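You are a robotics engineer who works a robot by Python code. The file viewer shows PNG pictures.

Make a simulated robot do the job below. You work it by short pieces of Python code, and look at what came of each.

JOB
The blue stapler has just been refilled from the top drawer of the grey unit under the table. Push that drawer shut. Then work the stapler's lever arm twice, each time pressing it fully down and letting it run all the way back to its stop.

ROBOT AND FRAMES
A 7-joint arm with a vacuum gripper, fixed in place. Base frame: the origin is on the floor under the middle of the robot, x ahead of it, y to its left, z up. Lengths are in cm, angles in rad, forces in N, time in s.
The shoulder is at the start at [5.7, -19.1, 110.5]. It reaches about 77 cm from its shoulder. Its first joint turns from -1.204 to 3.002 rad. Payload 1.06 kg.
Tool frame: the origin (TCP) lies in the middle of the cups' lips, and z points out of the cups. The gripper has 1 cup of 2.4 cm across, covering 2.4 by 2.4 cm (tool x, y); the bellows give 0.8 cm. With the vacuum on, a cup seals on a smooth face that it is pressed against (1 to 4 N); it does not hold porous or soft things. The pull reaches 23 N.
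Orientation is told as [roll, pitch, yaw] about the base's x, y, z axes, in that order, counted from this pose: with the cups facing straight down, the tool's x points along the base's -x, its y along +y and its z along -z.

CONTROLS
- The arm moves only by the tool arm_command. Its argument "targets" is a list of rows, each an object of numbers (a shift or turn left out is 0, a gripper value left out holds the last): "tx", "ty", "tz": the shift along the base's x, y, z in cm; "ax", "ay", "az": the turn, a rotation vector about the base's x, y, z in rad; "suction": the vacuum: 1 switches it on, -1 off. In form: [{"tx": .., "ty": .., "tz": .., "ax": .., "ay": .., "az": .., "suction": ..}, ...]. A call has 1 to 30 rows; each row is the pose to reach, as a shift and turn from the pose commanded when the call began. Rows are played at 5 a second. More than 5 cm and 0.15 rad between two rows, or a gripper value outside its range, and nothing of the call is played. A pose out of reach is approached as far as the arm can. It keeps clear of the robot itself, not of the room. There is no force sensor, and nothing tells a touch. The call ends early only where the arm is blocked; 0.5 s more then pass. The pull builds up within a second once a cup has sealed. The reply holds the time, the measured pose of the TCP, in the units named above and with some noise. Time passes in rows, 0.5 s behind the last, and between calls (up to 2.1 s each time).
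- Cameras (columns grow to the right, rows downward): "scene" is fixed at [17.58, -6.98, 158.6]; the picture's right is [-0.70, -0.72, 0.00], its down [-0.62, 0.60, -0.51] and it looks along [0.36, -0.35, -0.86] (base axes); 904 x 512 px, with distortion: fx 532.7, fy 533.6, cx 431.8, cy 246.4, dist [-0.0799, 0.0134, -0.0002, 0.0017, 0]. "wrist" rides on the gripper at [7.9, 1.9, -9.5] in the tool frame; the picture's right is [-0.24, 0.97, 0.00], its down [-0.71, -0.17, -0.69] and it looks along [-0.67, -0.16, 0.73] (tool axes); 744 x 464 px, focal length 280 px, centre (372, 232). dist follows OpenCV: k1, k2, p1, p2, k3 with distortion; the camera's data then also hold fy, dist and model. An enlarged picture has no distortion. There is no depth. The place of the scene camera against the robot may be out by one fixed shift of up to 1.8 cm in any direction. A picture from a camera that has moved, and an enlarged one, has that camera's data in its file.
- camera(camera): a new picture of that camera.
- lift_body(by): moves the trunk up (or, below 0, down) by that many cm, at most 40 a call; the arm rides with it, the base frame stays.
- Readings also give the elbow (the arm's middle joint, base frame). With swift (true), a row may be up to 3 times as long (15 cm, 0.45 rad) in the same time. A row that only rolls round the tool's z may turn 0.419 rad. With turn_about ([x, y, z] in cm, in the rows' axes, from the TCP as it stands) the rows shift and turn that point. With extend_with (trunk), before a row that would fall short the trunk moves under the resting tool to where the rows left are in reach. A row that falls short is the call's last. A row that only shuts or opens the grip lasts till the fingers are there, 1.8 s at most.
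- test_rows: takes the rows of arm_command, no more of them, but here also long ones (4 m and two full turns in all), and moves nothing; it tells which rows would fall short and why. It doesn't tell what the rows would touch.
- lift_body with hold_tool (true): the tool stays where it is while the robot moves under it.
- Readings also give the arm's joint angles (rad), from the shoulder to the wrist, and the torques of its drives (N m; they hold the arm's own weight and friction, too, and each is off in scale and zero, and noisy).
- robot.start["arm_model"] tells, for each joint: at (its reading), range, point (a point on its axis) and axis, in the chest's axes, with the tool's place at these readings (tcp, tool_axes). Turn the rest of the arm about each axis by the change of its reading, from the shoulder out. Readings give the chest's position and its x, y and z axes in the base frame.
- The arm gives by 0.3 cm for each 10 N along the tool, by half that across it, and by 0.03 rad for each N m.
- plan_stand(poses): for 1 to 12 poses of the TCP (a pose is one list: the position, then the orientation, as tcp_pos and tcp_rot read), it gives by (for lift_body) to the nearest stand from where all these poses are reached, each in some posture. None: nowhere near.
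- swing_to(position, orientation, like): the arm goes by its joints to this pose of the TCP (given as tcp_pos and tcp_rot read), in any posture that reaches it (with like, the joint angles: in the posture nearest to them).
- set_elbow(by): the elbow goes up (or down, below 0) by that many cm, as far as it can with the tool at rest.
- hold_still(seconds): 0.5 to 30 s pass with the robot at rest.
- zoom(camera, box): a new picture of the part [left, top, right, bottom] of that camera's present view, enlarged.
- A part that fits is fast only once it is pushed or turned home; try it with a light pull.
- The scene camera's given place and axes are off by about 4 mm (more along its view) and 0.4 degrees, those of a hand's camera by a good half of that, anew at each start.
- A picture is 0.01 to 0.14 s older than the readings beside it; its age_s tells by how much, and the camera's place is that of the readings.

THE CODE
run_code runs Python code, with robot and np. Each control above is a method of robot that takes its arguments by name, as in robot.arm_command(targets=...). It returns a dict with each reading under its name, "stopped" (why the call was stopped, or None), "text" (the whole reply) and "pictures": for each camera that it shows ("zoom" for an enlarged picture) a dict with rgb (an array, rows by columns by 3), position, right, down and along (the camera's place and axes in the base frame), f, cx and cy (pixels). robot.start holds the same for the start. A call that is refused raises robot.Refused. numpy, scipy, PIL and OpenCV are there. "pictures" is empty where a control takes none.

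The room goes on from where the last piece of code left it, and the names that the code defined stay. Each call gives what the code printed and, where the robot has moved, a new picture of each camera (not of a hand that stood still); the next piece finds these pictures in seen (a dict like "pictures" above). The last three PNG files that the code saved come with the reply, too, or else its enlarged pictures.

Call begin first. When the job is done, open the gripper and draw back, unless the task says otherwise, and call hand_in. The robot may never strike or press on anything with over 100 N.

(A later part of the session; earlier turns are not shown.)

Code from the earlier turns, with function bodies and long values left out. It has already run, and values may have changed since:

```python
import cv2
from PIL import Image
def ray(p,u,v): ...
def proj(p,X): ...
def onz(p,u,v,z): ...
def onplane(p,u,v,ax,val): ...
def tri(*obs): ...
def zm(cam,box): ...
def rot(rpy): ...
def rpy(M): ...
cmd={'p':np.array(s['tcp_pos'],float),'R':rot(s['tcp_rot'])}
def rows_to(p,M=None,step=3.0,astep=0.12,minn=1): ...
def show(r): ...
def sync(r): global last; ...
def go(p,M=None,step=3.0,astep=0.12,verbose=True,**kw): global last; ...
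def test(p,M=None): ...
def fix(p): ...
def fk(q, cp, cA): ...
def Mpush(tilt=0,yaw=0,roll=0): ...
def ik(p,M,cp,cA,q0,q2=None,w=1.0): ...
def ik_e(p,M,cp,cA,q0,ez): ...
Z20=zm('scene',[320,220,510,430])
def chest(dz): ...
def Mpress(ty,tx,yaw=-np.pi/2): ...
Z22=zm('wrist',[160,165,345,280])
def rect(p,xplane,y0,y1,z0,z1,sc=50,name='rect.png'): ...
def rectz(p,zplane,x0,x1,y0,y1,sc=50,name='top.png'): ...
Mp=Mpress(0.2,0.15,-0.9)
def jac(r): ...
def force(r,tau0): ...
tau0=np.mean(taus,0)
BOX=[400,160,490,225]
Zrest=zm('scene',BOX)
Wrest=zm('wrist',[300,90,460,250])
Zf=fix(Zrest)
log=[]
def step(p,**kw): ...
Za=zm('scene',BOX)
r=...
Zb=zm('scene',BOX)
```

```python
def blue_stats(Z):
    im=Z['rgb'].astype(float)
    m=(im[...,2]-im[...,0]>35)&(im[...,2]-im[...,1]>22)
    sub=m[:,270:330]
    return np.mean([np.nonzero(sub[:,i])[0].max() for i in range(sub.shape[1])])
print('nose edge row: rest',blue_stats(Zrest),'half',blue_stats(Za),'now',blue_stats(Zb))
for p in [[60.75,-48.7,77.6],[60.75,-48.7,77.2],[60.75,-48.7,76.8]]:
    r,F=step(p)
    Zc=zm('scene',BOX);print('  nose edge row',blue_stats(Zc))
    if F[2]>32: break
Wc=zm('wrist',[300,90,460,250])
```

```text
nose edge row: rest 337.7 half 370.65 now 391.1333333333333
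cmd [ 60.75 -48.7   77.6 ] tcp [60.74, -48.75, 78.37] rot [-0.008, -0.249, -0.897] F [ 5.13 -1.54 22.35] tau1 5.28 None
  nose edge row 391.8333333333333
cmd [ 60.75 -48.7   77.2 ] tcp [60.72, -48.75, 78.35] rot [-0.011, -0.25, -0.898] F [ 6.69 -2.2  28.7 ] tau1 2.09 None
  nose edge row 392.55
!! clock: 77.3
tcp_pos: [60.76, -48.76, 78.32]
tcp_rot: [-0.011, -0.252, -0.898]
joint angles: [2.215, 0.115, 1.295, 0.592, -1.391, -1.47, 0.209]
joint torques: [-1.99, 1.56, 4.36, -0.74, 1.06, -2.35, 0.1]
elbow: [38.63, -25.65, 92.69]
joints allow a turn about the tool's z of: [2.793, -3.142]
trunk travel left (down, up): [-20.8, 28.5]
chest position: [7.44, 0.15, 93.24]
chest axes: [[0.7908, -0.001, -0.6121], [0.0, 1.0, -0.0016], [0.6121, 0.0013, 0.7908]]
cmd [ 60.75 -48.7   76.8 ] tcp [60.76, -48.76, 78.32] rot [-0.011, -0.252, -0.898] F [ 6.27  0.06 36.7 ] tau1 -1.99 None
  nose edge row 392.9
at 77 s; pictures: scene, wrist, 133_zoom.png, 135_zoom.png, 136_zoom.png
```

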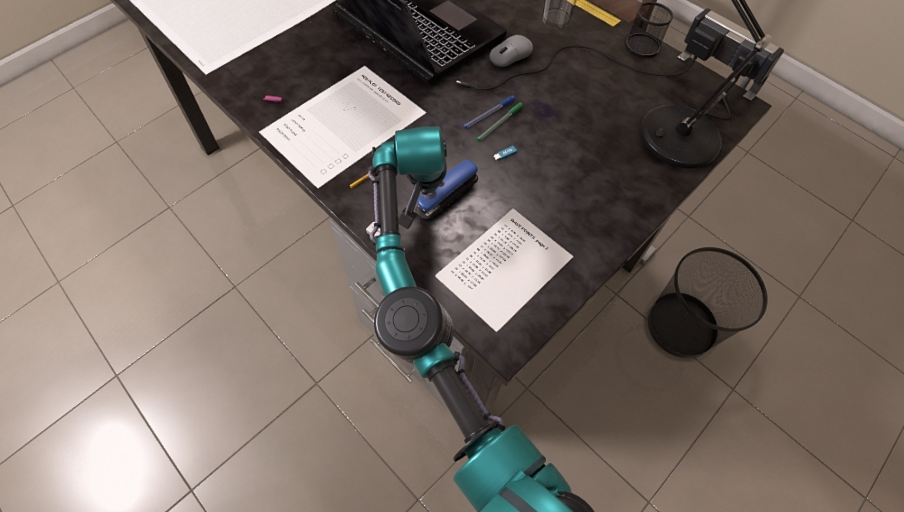

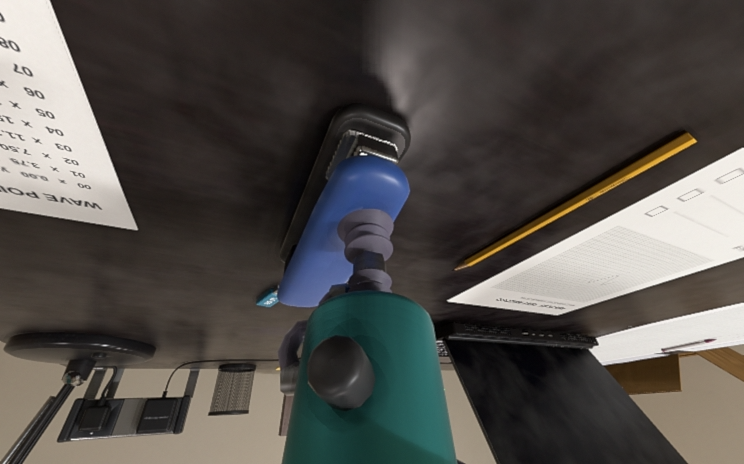

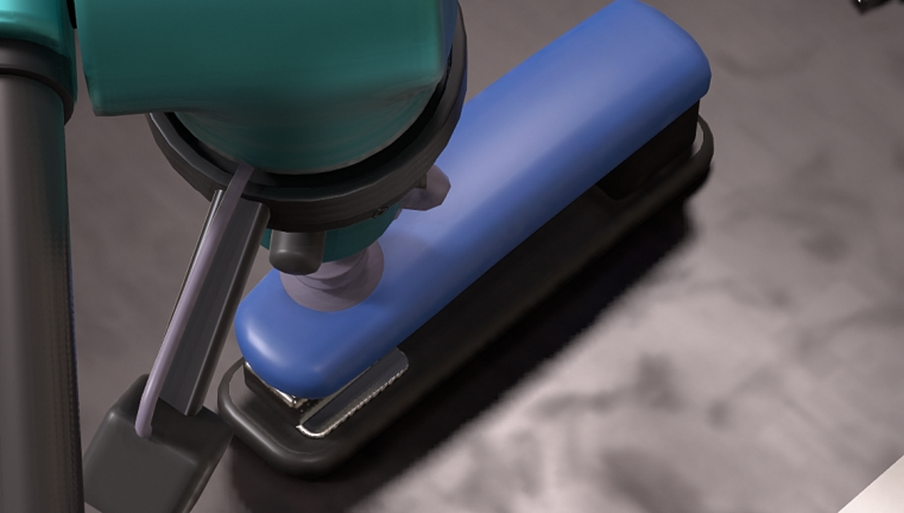

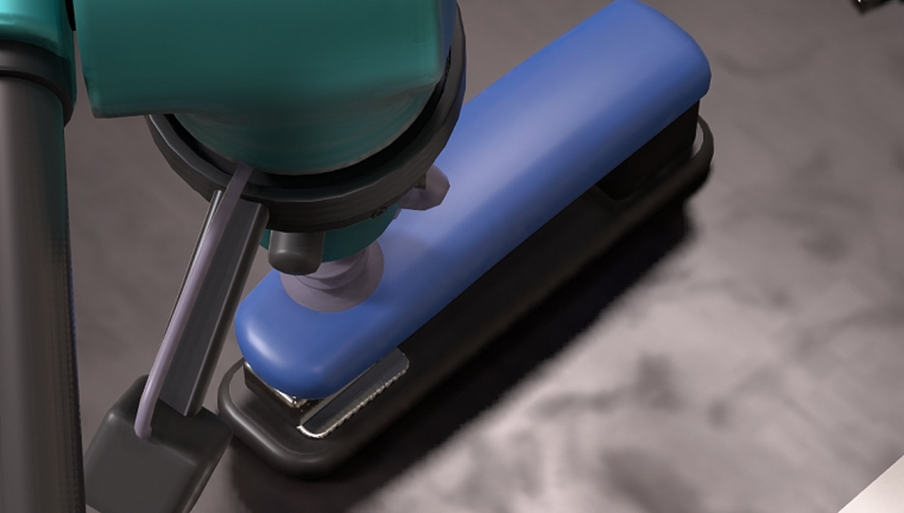

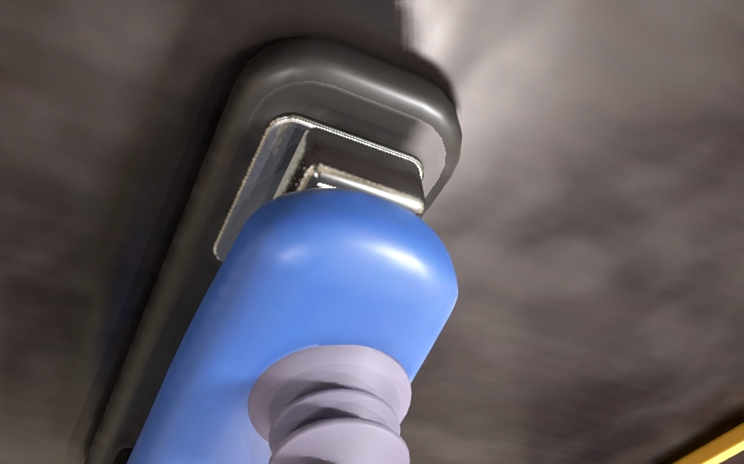

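```python
cmd['p']=np.array([60.75,-48.7,76.8]);cmd['R']=Mp
Zd=zm('scene',[415,198,442,222]);Wd=zm('wrist',[335,115,410,175])
Zcf=fix(Zc)
print('mag bottom -x',tri((Zcf,297,423),(Wc,311,127)))
print('anvil front -x',tri((Zcf,312,438),(Wc,279,113)))
print('anvil back -x',tri((Zcf,409,362),(Wc,213,255)))
print('rest: mag',tri((Zf,293,377),(Wrest,323,52)),'anvil',tri((Zf,409,362),(Wrest,229,119)))
```

```text
mag bottom -x (array([ 58.9 , -46.16,  77.08]), array([0.22, 0.22]))
anvil front -x (array([ 58.43, -46.16,  77.01]), array([0.19, 0.19]))
anvil back -x (array([ 58.7 , -49.75,  76.21]), array([0.22, 0.22]))
rest: mag (array([ 58.92, -46.01,  79.39]), array([0.06, 0.06])) anvil (array([ 58.87, -49.8 ,  76.17]), array([0.1, 0.1]))
at 77 s; pictures: 138_zoom.png, 139_zoom.png
```

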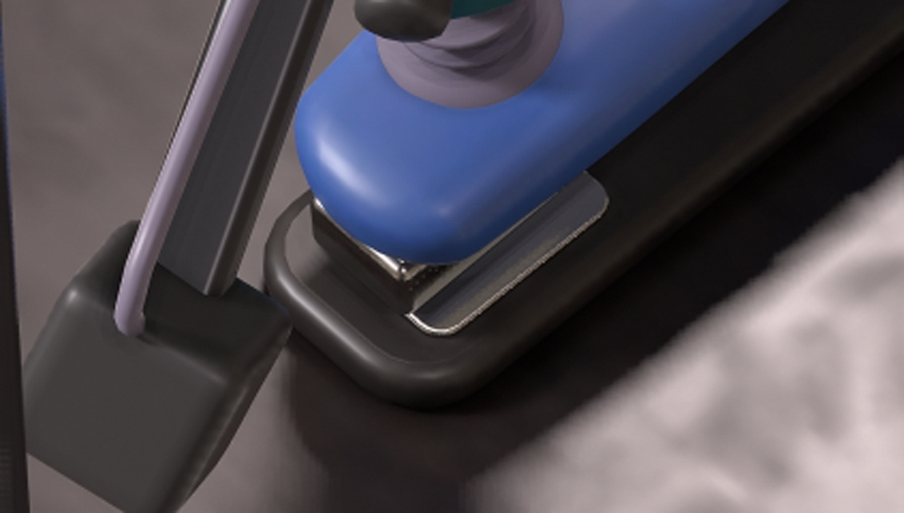

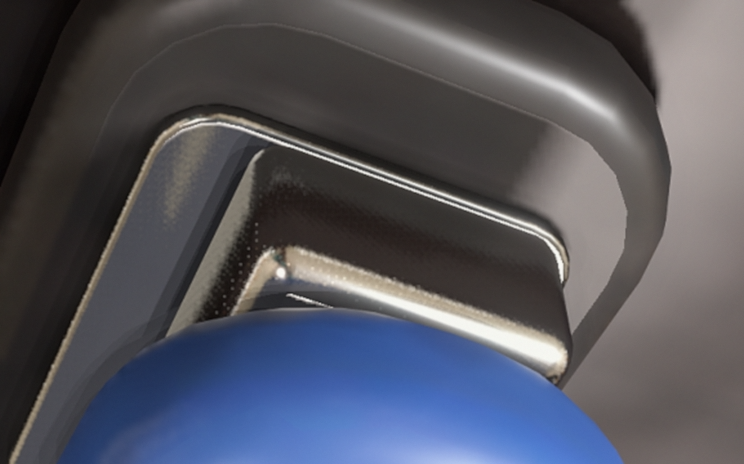

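```python
for p in [[60.75,-48.7,78.2],[60.72,-48.87,79.0],[60.7,-49.03,80.0],[60.6,-48.9,81.2],[60.5,-48.8,82.6]]:
    r,F=step(p)
r=robot.hold_still(seconds=1.5);show(r)
Ze=zm('scene',BOX);We=zm('wrist',[300,90,460,250])
print('nose edge row',blue_stats(Ze),'rest',blue_stats(Zrest))
```

```text
cmd [ 60.75 -48.7   78.2 ] tcp [60.75, -48.75, 78.4] rot [-0.01, -0.245, -0.894] F [-0.33  1.86  9.51] tau1 12.79 None
cmd [ 60.72 -48.87  79.  ] tcp [60.61, -48.96, 79.16] rot [-0.008, -0.246, -0.897] F [-0.69  2.81  4.79] tau1 15.39 None
cmd [ 60.7  -49.03  80.  ] tcp [60.52, -49.11, 79.84] rot [-0.008, -0.246, -0.897] F [-0.11  0.41  2.13] tau1 16.98 None
cmd [ 60.6 -48.9  81.2] tcp [60.58, -49.02, 81.08] rot [-0.008, -0.246, -0.897] F [0.21 0.6  0.12] tau1 17.84 None
cmd [ 60.5 -48.8  82.6] tcp [60.43, -48.99, 82.62] rot [-0.008, -0.246, -0.897] F [0.06 0.64 0.56] tau1 17.63 None
t 85.3 tcp [60.42, -49.0, 82.59] rot [-0.008, -0.246, -0.897] q [2.288, 0.129, 1.25, 0.572, -1.395, -1.546, 0.208] tau [17.84, -0.24, -4.34, 1.5, -0.67, 0.15, 0.0] elbow [38.71, -25.92, 94.6] stopped None
nose edge row 339.45 rest 337.7
at 85 s; pictures: scene, wrist, 146_zoom.png, 147_zoom.png
```

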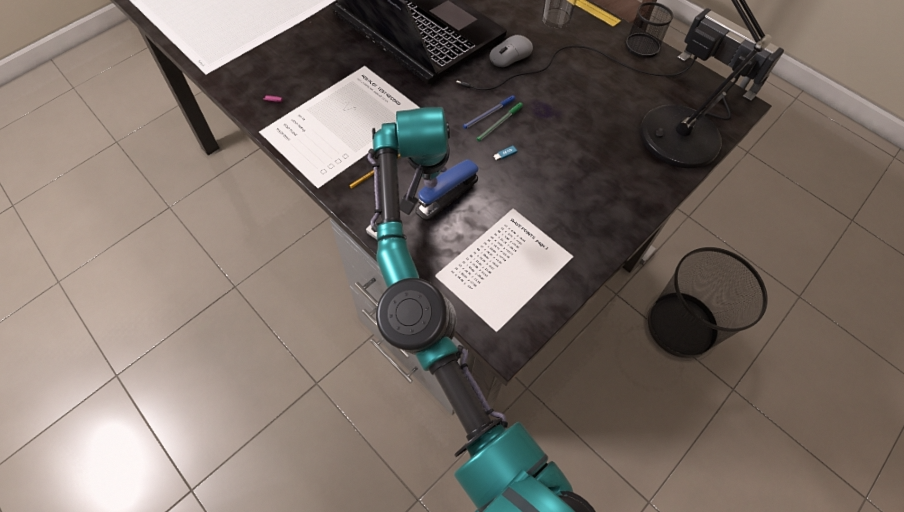

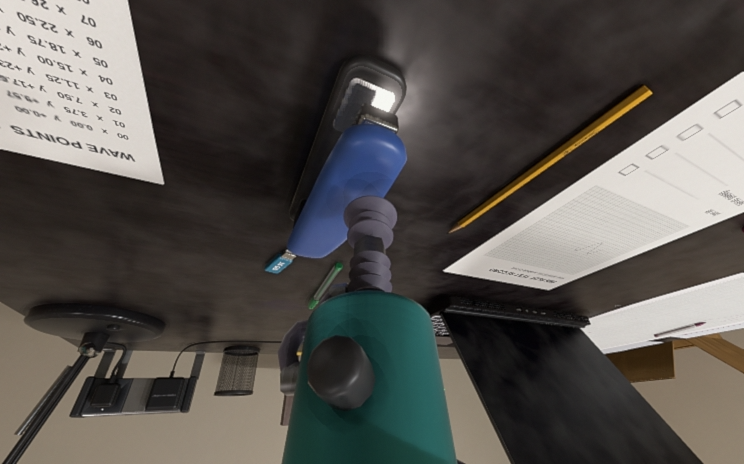

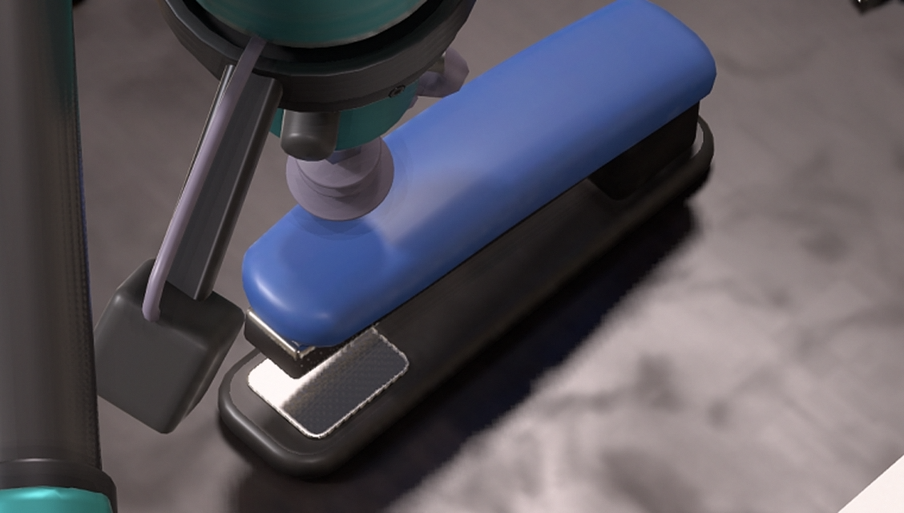

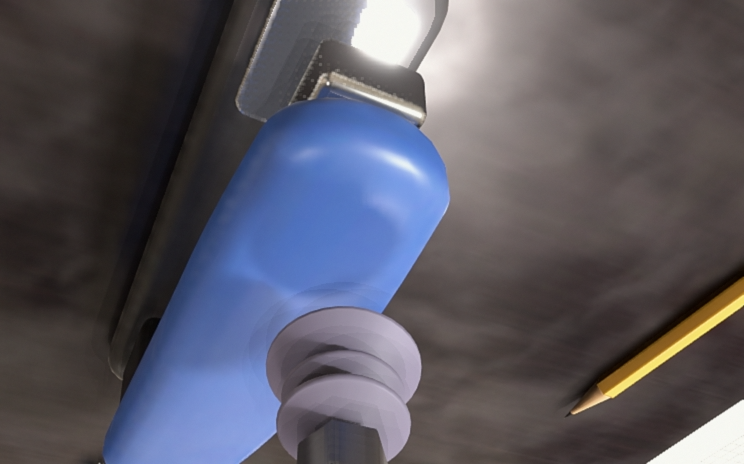

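```python
def shift(A,B,box):
    l,t,rr,b=box
    a=cv2.cvtColor(np.ascontiguousarray(A['rgb']).astype(np.uint8),cv2.COLOR_RGB2GRAY);bb=cv2.cvtColor(np.ascontiguousarray(B['rgb']).astype(np.uint8),cv2.COLOR_RGB2GRAY)
    m=cv2.matchTemplate(bb[t-12:b+12,l-12:rr+12],a[t:b,l:rr],cv2.TM_CCOEFF_NORMED)
    _,v,_,loc=cv2.minMaxLoc(m);x,y=loc
    def sub(p,q,w): return 0.5*(p-w)/(p-2*q+w)
    return np.array([x-12+sub(m[y,x-1],m[y,x],m[y,x+1]),y-12+sub(m[y-1,x],m[y,x],m[y+1,x])]),round(v,3)
sa=shift(Zrest,Ze,(280,395,380,445));sn=shift(Zrest,Ze,(255,300,330,358))
print('anvil shift',sa,'nose shift',sn)
if np.linalg.norm(sa[0]-sn[0])<1.5:
    for p in [[60.6,-48.9,81.2],[60.7,-49.03,80.0],[60.72,-48.87,79.0],[60.75,-48.75,78.3],[60.75,-48.7,77.7],[60.75,-48.7,77.3],[60.75,-48.7,77.0]]:
        r,F=step(p)
        if F[2]>32: break
    Zg=zm('scene',BOX);Wg=zm('wrist',[335,115,410,175]);print('nose edge row',blue_stats(Zg))
```

```text
anvil shift (array([1.7 , 1.96], dtype=float32), 0.976) nose shift (array([1.71, 2.17], dtype=float32), 0.986)
cmd [ 60.6 -48.9  81.2] tcp [60.58, -49.13, 81.09] rot [-0.008, -0.246, -0.897] F [ 0.14  0.09 -0.09] tau1 17.73 None
cmd [ 60.7  -49.03  80.  ] tcp [60.68, -49.21, 80.13] rot [-0.008, -0.246, -0.897] F [0.19 0.27 2.31] tau1 16.41 None
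cmd [ 60.72 -48.87  79.  ] tcp [60.69, -48.98, 79.05] rot [-0.006, -0.248, -0.897] F [0.62 1.57 4.74] tau1 15.1 None
cmd [ 60.75 -48.75  78.3 ] tcp [60.74, -48.88, 78.58] rot [-0.008, -0.248, -0.897] F [2.38 0.08 8.45] tau1 13.28 None
cmd [ 60.75 -48.7   77.7 ] tcp [60.69, -48.87, 78.35] rot [-0.008, -0.249, -0.897] F [ 4.34 -1.97 19.31] tau1 7.3 None
cmd [ 60.75 -48.7   77.3 ] tcp [60.7, -48.71, 78.48] rot [-0.01, -0.249, -0.897] F [ 6.52 -2.74 27.88] tau1 2.42 None
cmd [ 60.75 -48.7   77.  ] tcp [60.67, -48.7, 78.47] rot [-0.01, -0.251, -0.897] F [ 8.32 -1.22 32.78] tau1 -0.4 None
nose edge row 394.48333333333335
at 92 s; pictures: scene, wrist, 156_zoom.png, 157_zoom.png
```

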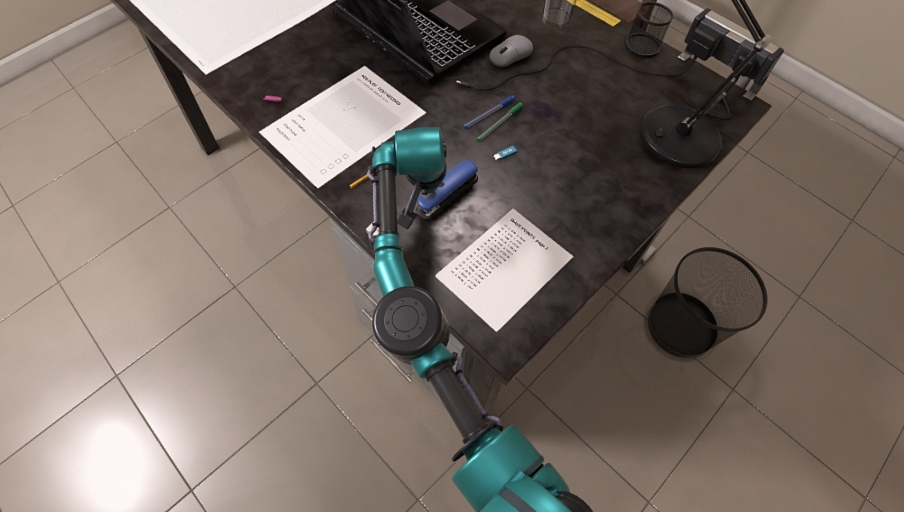

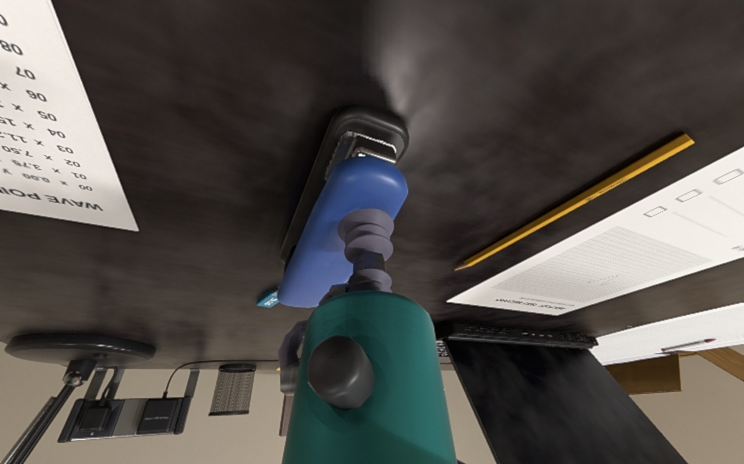

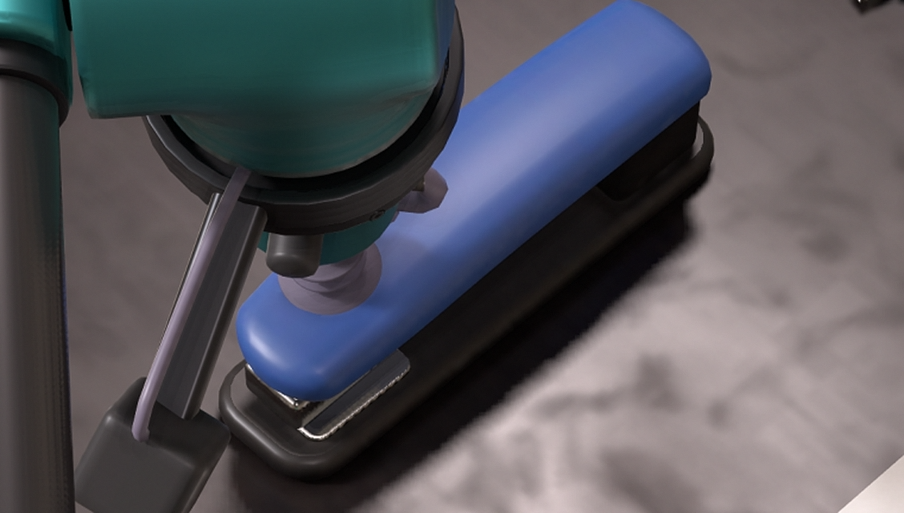

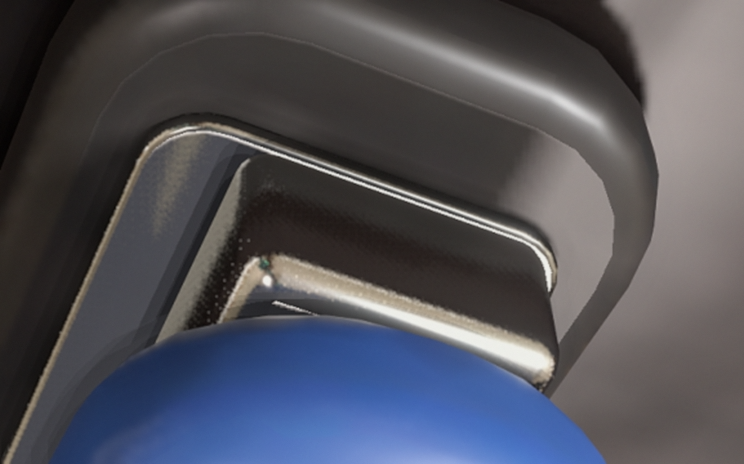

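```python
for p in [[60.75,-48.7,78.2],[60.72,-48.87,79.0],[60.7,-49.03,80.0],[60.6,-48.9,81.2],[60.5,-48.8,82.6]]:
    r,F=step(p)
r=robot.hold_still(seconds=1.5)
Zh=zm('scene',BOX)
print('anvil shift',shift(Zrest,Zh,(280,395,380,445)),'nose shift',shift(Zrest,Zh,(255,300,330,358)))
r=go([56,-45,90],Mp,step=2)
test([42,-30,96],Mpress(0.2,0.35,-0.9))
```

```text
cmd [ 60.75 -48.7   78.2 ] tcp [60.65, -48.73, 78.38] rot [-0.012, -0.245, -0.895] F [-0.64  3.4   7.14] tau1 14.08 None
cmd [ 60.72 -48.87  79.  ] tcp [60.65, -48.77, 79.07] rot [-0.008, -0.247, -0.896] F [-0.09  2.25  4.13] tau1 15.85 None
cmd [ 60.7  -49.03  80.  ] tcp [60.65, -49.07, 80.03] rot [-0.008, -0.245, -0.896] F [-0.78  1.26  1.9 ] tau1 17.03 None
cmd [ 60.6 -48.9  81.2] tcp [60.53, -48.97, 81.12] rot [-0.008, -0.245, -0.896] F [-0.4   0.2   0.06] tau1 17.62 None
cmd [ 60.5 -48.8  82.6] tcp [60.45, -49.15, 82.48] rot [-0.008, -0.245, -0.896] F [ 0.1  -0.02 -0.53] tau1 18.27 None
anvil shift (array([3.12, 3.3 ], dtype=float32), 0.975) nose shift (array([2.78, 3.42], dtype=float32), 0.974)
t 102.0 tcp [55.99, -45.29, 89.98] rot [-0.008, -0.247, -0.896] q [2.442, -0.075, 1.29, 0.923, -1.571, -1.681, 0.019] tau [17.12, -0.13, -5.66, -0.32, -0.66, 0.08, 0.04] elbow [39.1, -19.86, 98.11] stopped None
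would fall short: row 1 (row 1: joint 2, 6 at its end (1 is at the shoulder); short by 5.8 cm and 0.052 rad; another posture of the arm reaches the last pose; with extend_with the robot looks for a place from which the rows are in reach)
at 102 s; pictures: scene, wrist, 165_zoom.png
```

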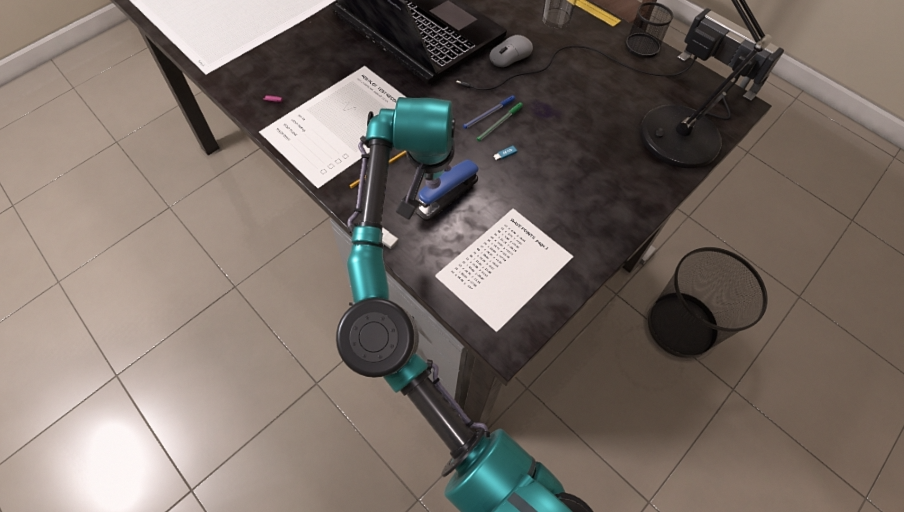

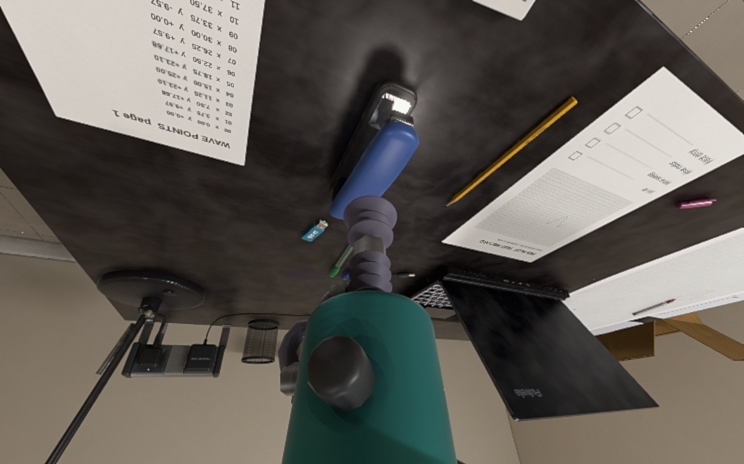

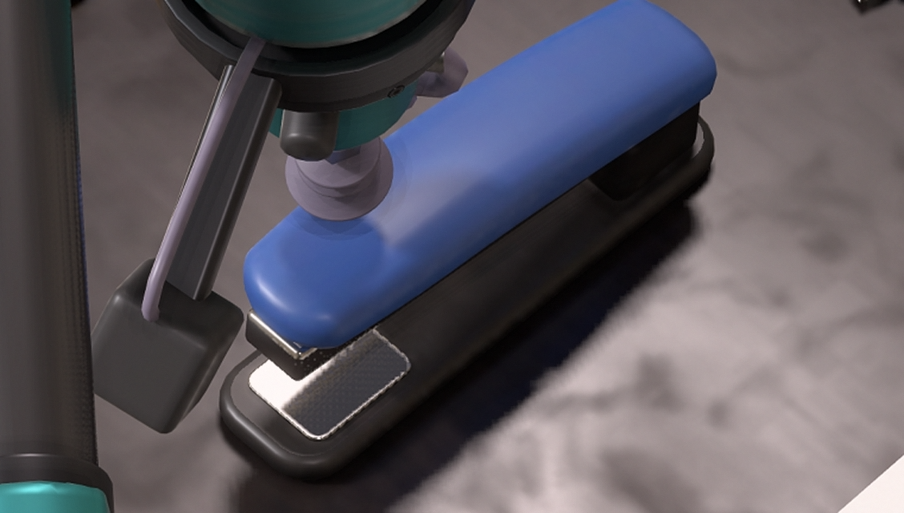

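```python
r=robot.lift_body(by=15);sync(r);show(r)
for p in ([40,-52,103],[38,-48,103],[50,-36,103]):
    print(p);test(p,cmd['R'])
rows,_,_=rows_to([40,-52,103],cmd['R'])
if 'every row' in robot.test_rows(targets=rows)['text']:
    r=go([40,-52,103])
r=robot.arm_command(targets=[{'suction':-1}]);show(r)
Zi=zm('scene',[320,220,510,430])
print('drawer handle shift vs. shut',shift(Z20,Zi,(305,138,365,185)))
Zj=zm('scene',[390,140,510,240])
```

```text
t 104.6 tcp [55.99, -45.03, 104.8] rot [-0.014, -0.245, -0.896] q [2.138, 0.086, 0.747, 0.747, -1.009, -1.895, 0.202] tau [17.83, 0.23, -3.87, 3.36, -0.64, 0.12, -0.02] elbow [36.35, -23.61, 108.76] stopped None
[40, -52, 103]
every row is in reach
[38, -48, 103]
every row is in reach
[50, -36, 103]
every row is in reach
t 106.3 tcp [40.08, -52.25, 103.18] rot [-0.013, -0.248, -0.894] q [2.211, 0.042, 1.138, 1.347, -1.477, -1.791, -0.485] tau [13.99, -0.63, -6.59, -0.61, -0.65, 0.13, 0.04] elbow [36.52, -22.95, 109.73] stopped None
t 106.7 tcp [40.08, -52.26, 103.17] rot [-0.013, -0.248, -0.894] q [2.21, 0.042, 1.138, 1.346, -1.477, -1.791, -0.483] tau [13.93, -0.25, -6.42, 0.03, -0.57, 0.13, -0.02] elbow [36.52, -22.95, 109.73] stopped None
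drawer handle shift vs. shut (array([-11.57,   6.99], dtype=float32), 0.232)
at 107 s; pictures: scene, wrist, 176_zoom.png, 177_zoom.png
```

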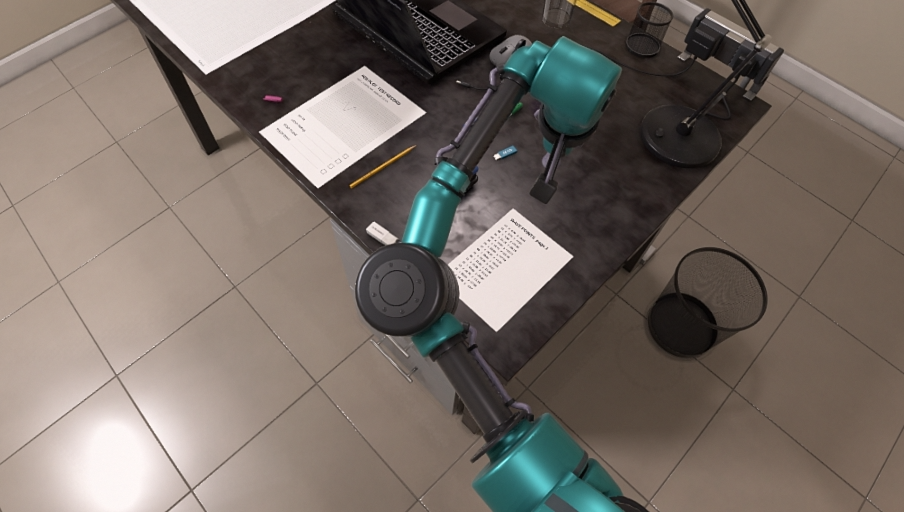

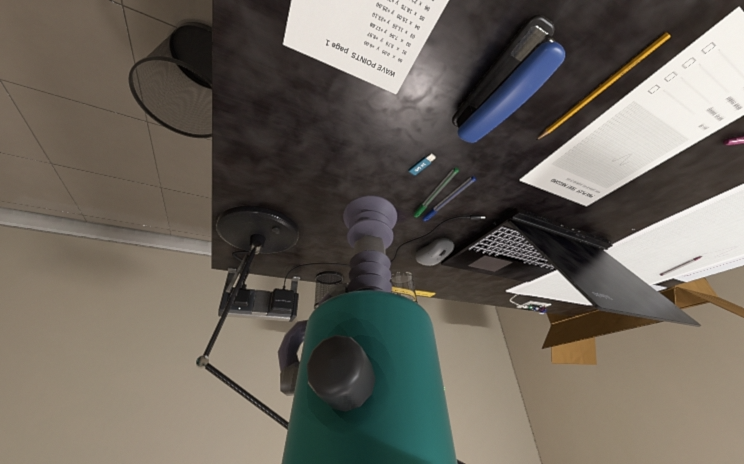

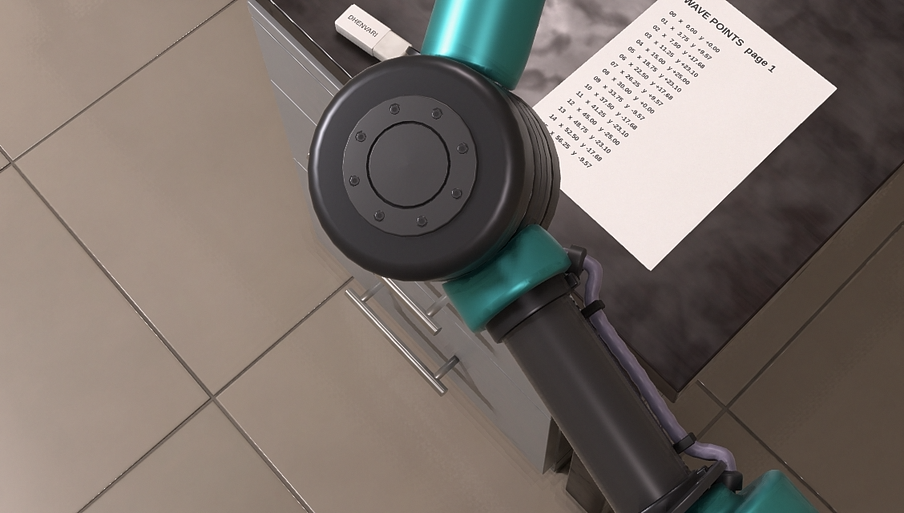

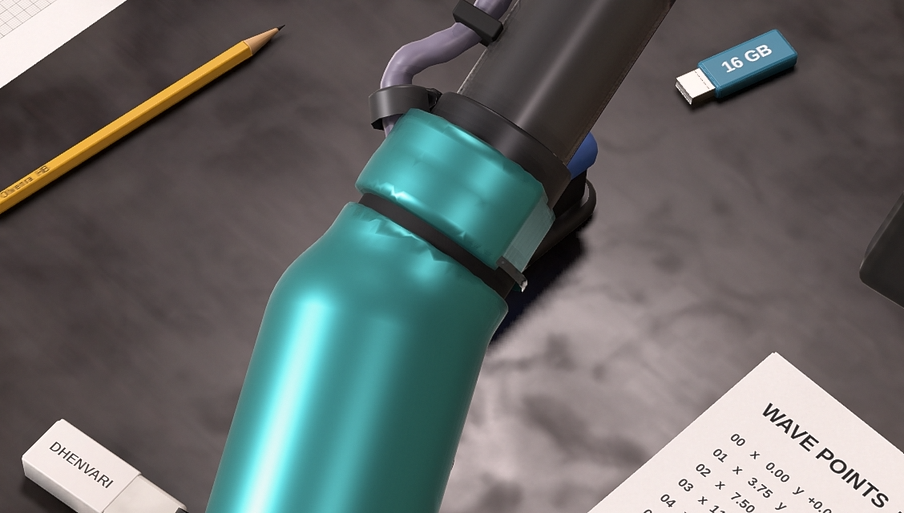

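```python
for p,Mx in (([44,-32,100],Mpress(0.2,0.3,-0.9)),([42,-36,100],Mpress(0.2,0.3,-0.9)),([38,-40,100],Mpress(0.2,0.3,-0.9))):
    rows,_,_=rows_to(p,Mx)
    t=robot.test_rows(targets=rows)['text'];print(p,t)
    if 'every row' in t:
        r=go(p,Mx);break
Zi=zm('scene',[320,220,510,430])
print('drawer handle shift vs. shut',shift(Z20,Zi,(305,138,365,185)),shift(Z20,Zi,(405,225,455,285)))
Zj=zm('scene',[390,140,510,240])
```

```text
[44, -32, 100] would fall short: row 7 (row 7: joint 2, 6 at its end (1 is at the shoulder); short by 2.1 cm and 0.017 rad; another posture of the arm reaches the last pose; with extend_with the robot looks for a place from which the rows are in reach)
[42, -36, 100] every row is in reach
t 108.3 tcp [41.92, -36.1, 100.07] rot [0.121, -0.339, -0.926] q [1.927, -0.408, 0.881, 1.855, -1.309, -1.946, -0.356] tau [14.52, 0.17, -6.04, -0.05, -0.39, 0.16, -0.03] elbow [35.23, -9.14, 101.77] stopped None
Traceback (most recent call last):
  File "code49", line 8, in <module>
    print('drawer handle shift vs. shut',shift(Z20,Zi,(305,138,365,185)),shift(Z20,Zi,(405,225,455,285)))
                                         ~~~~~^^^^^^^^^^^^^^^^^^^^^^^^^^
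  File "code46", line 8, in shift
    return np.array([x-12+sub(m[y,x-1],m[y,x],m[y,x+1]),y-12+sub(m[y-1,x],m[y,x],m[y+1,x])]),round(v,3)
                                                                                 ~^^^^^^^
IndexError: index 25 is out of bounds for axis 0 with size 25
at 108 s; pictures: scene, wrist, 182_zoom.png
```

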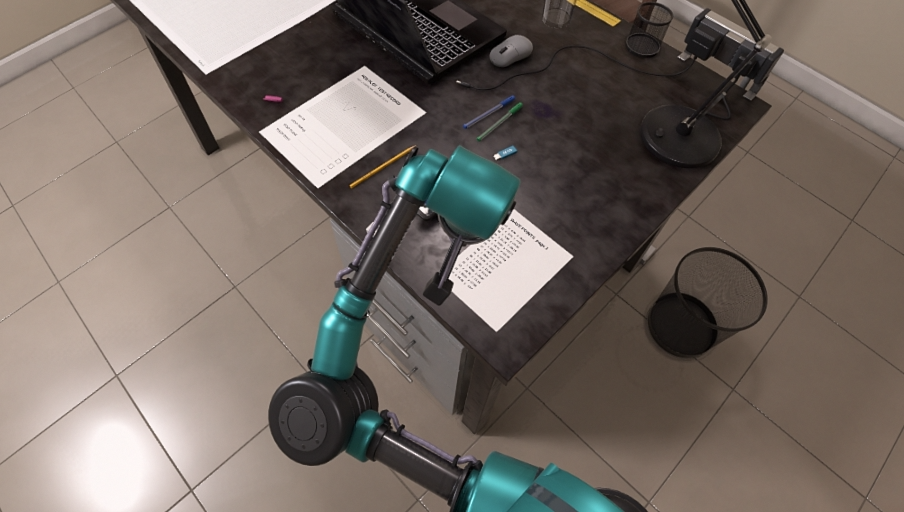

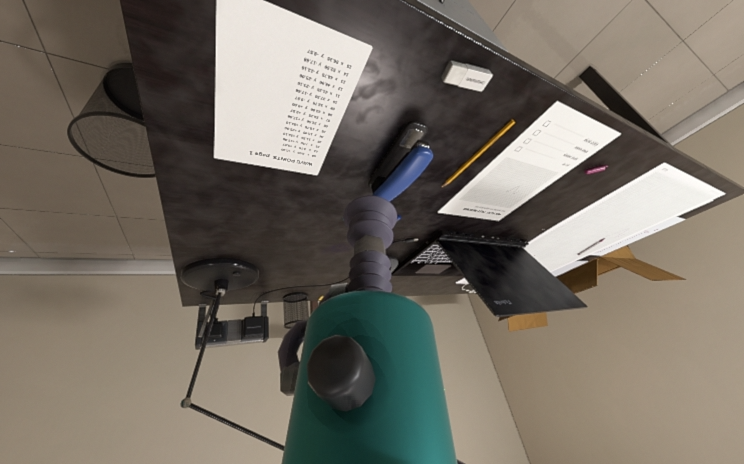

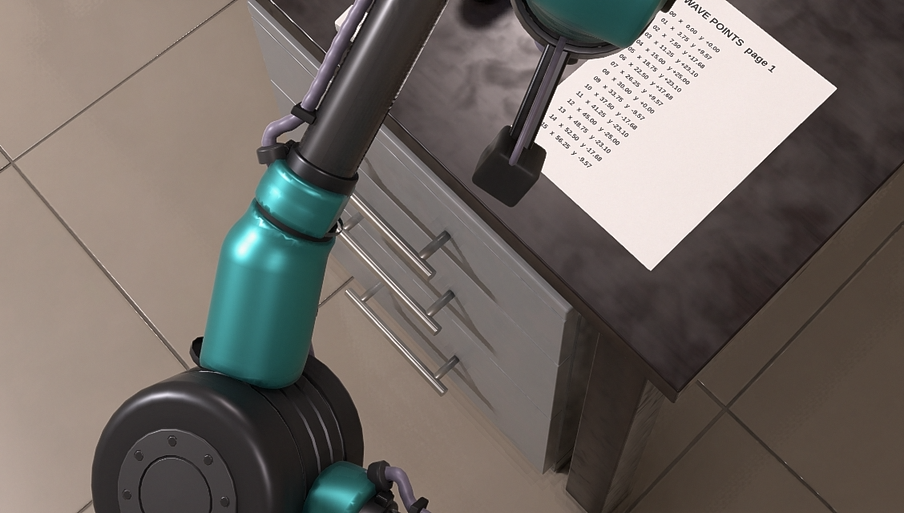

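```python
print('handle shift vs. shut',shift(Z20,Zi,(405,225,455,285)))
Zk=zm('wrist',[350,105,470,205])
```

```text
handle shift vs. shut (array([ 0.01, -0.  ], dtype=float32), 0.995)
at 108 s; pictures: 184_zoom.png
```

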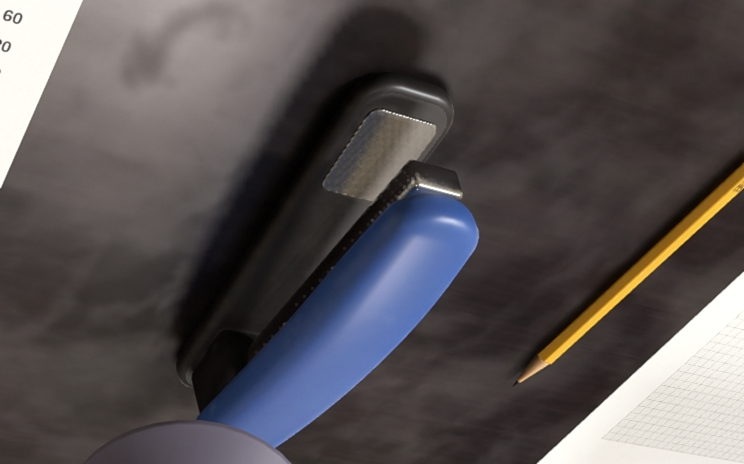

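Request:
hand_in()

```text
Handed in.
```

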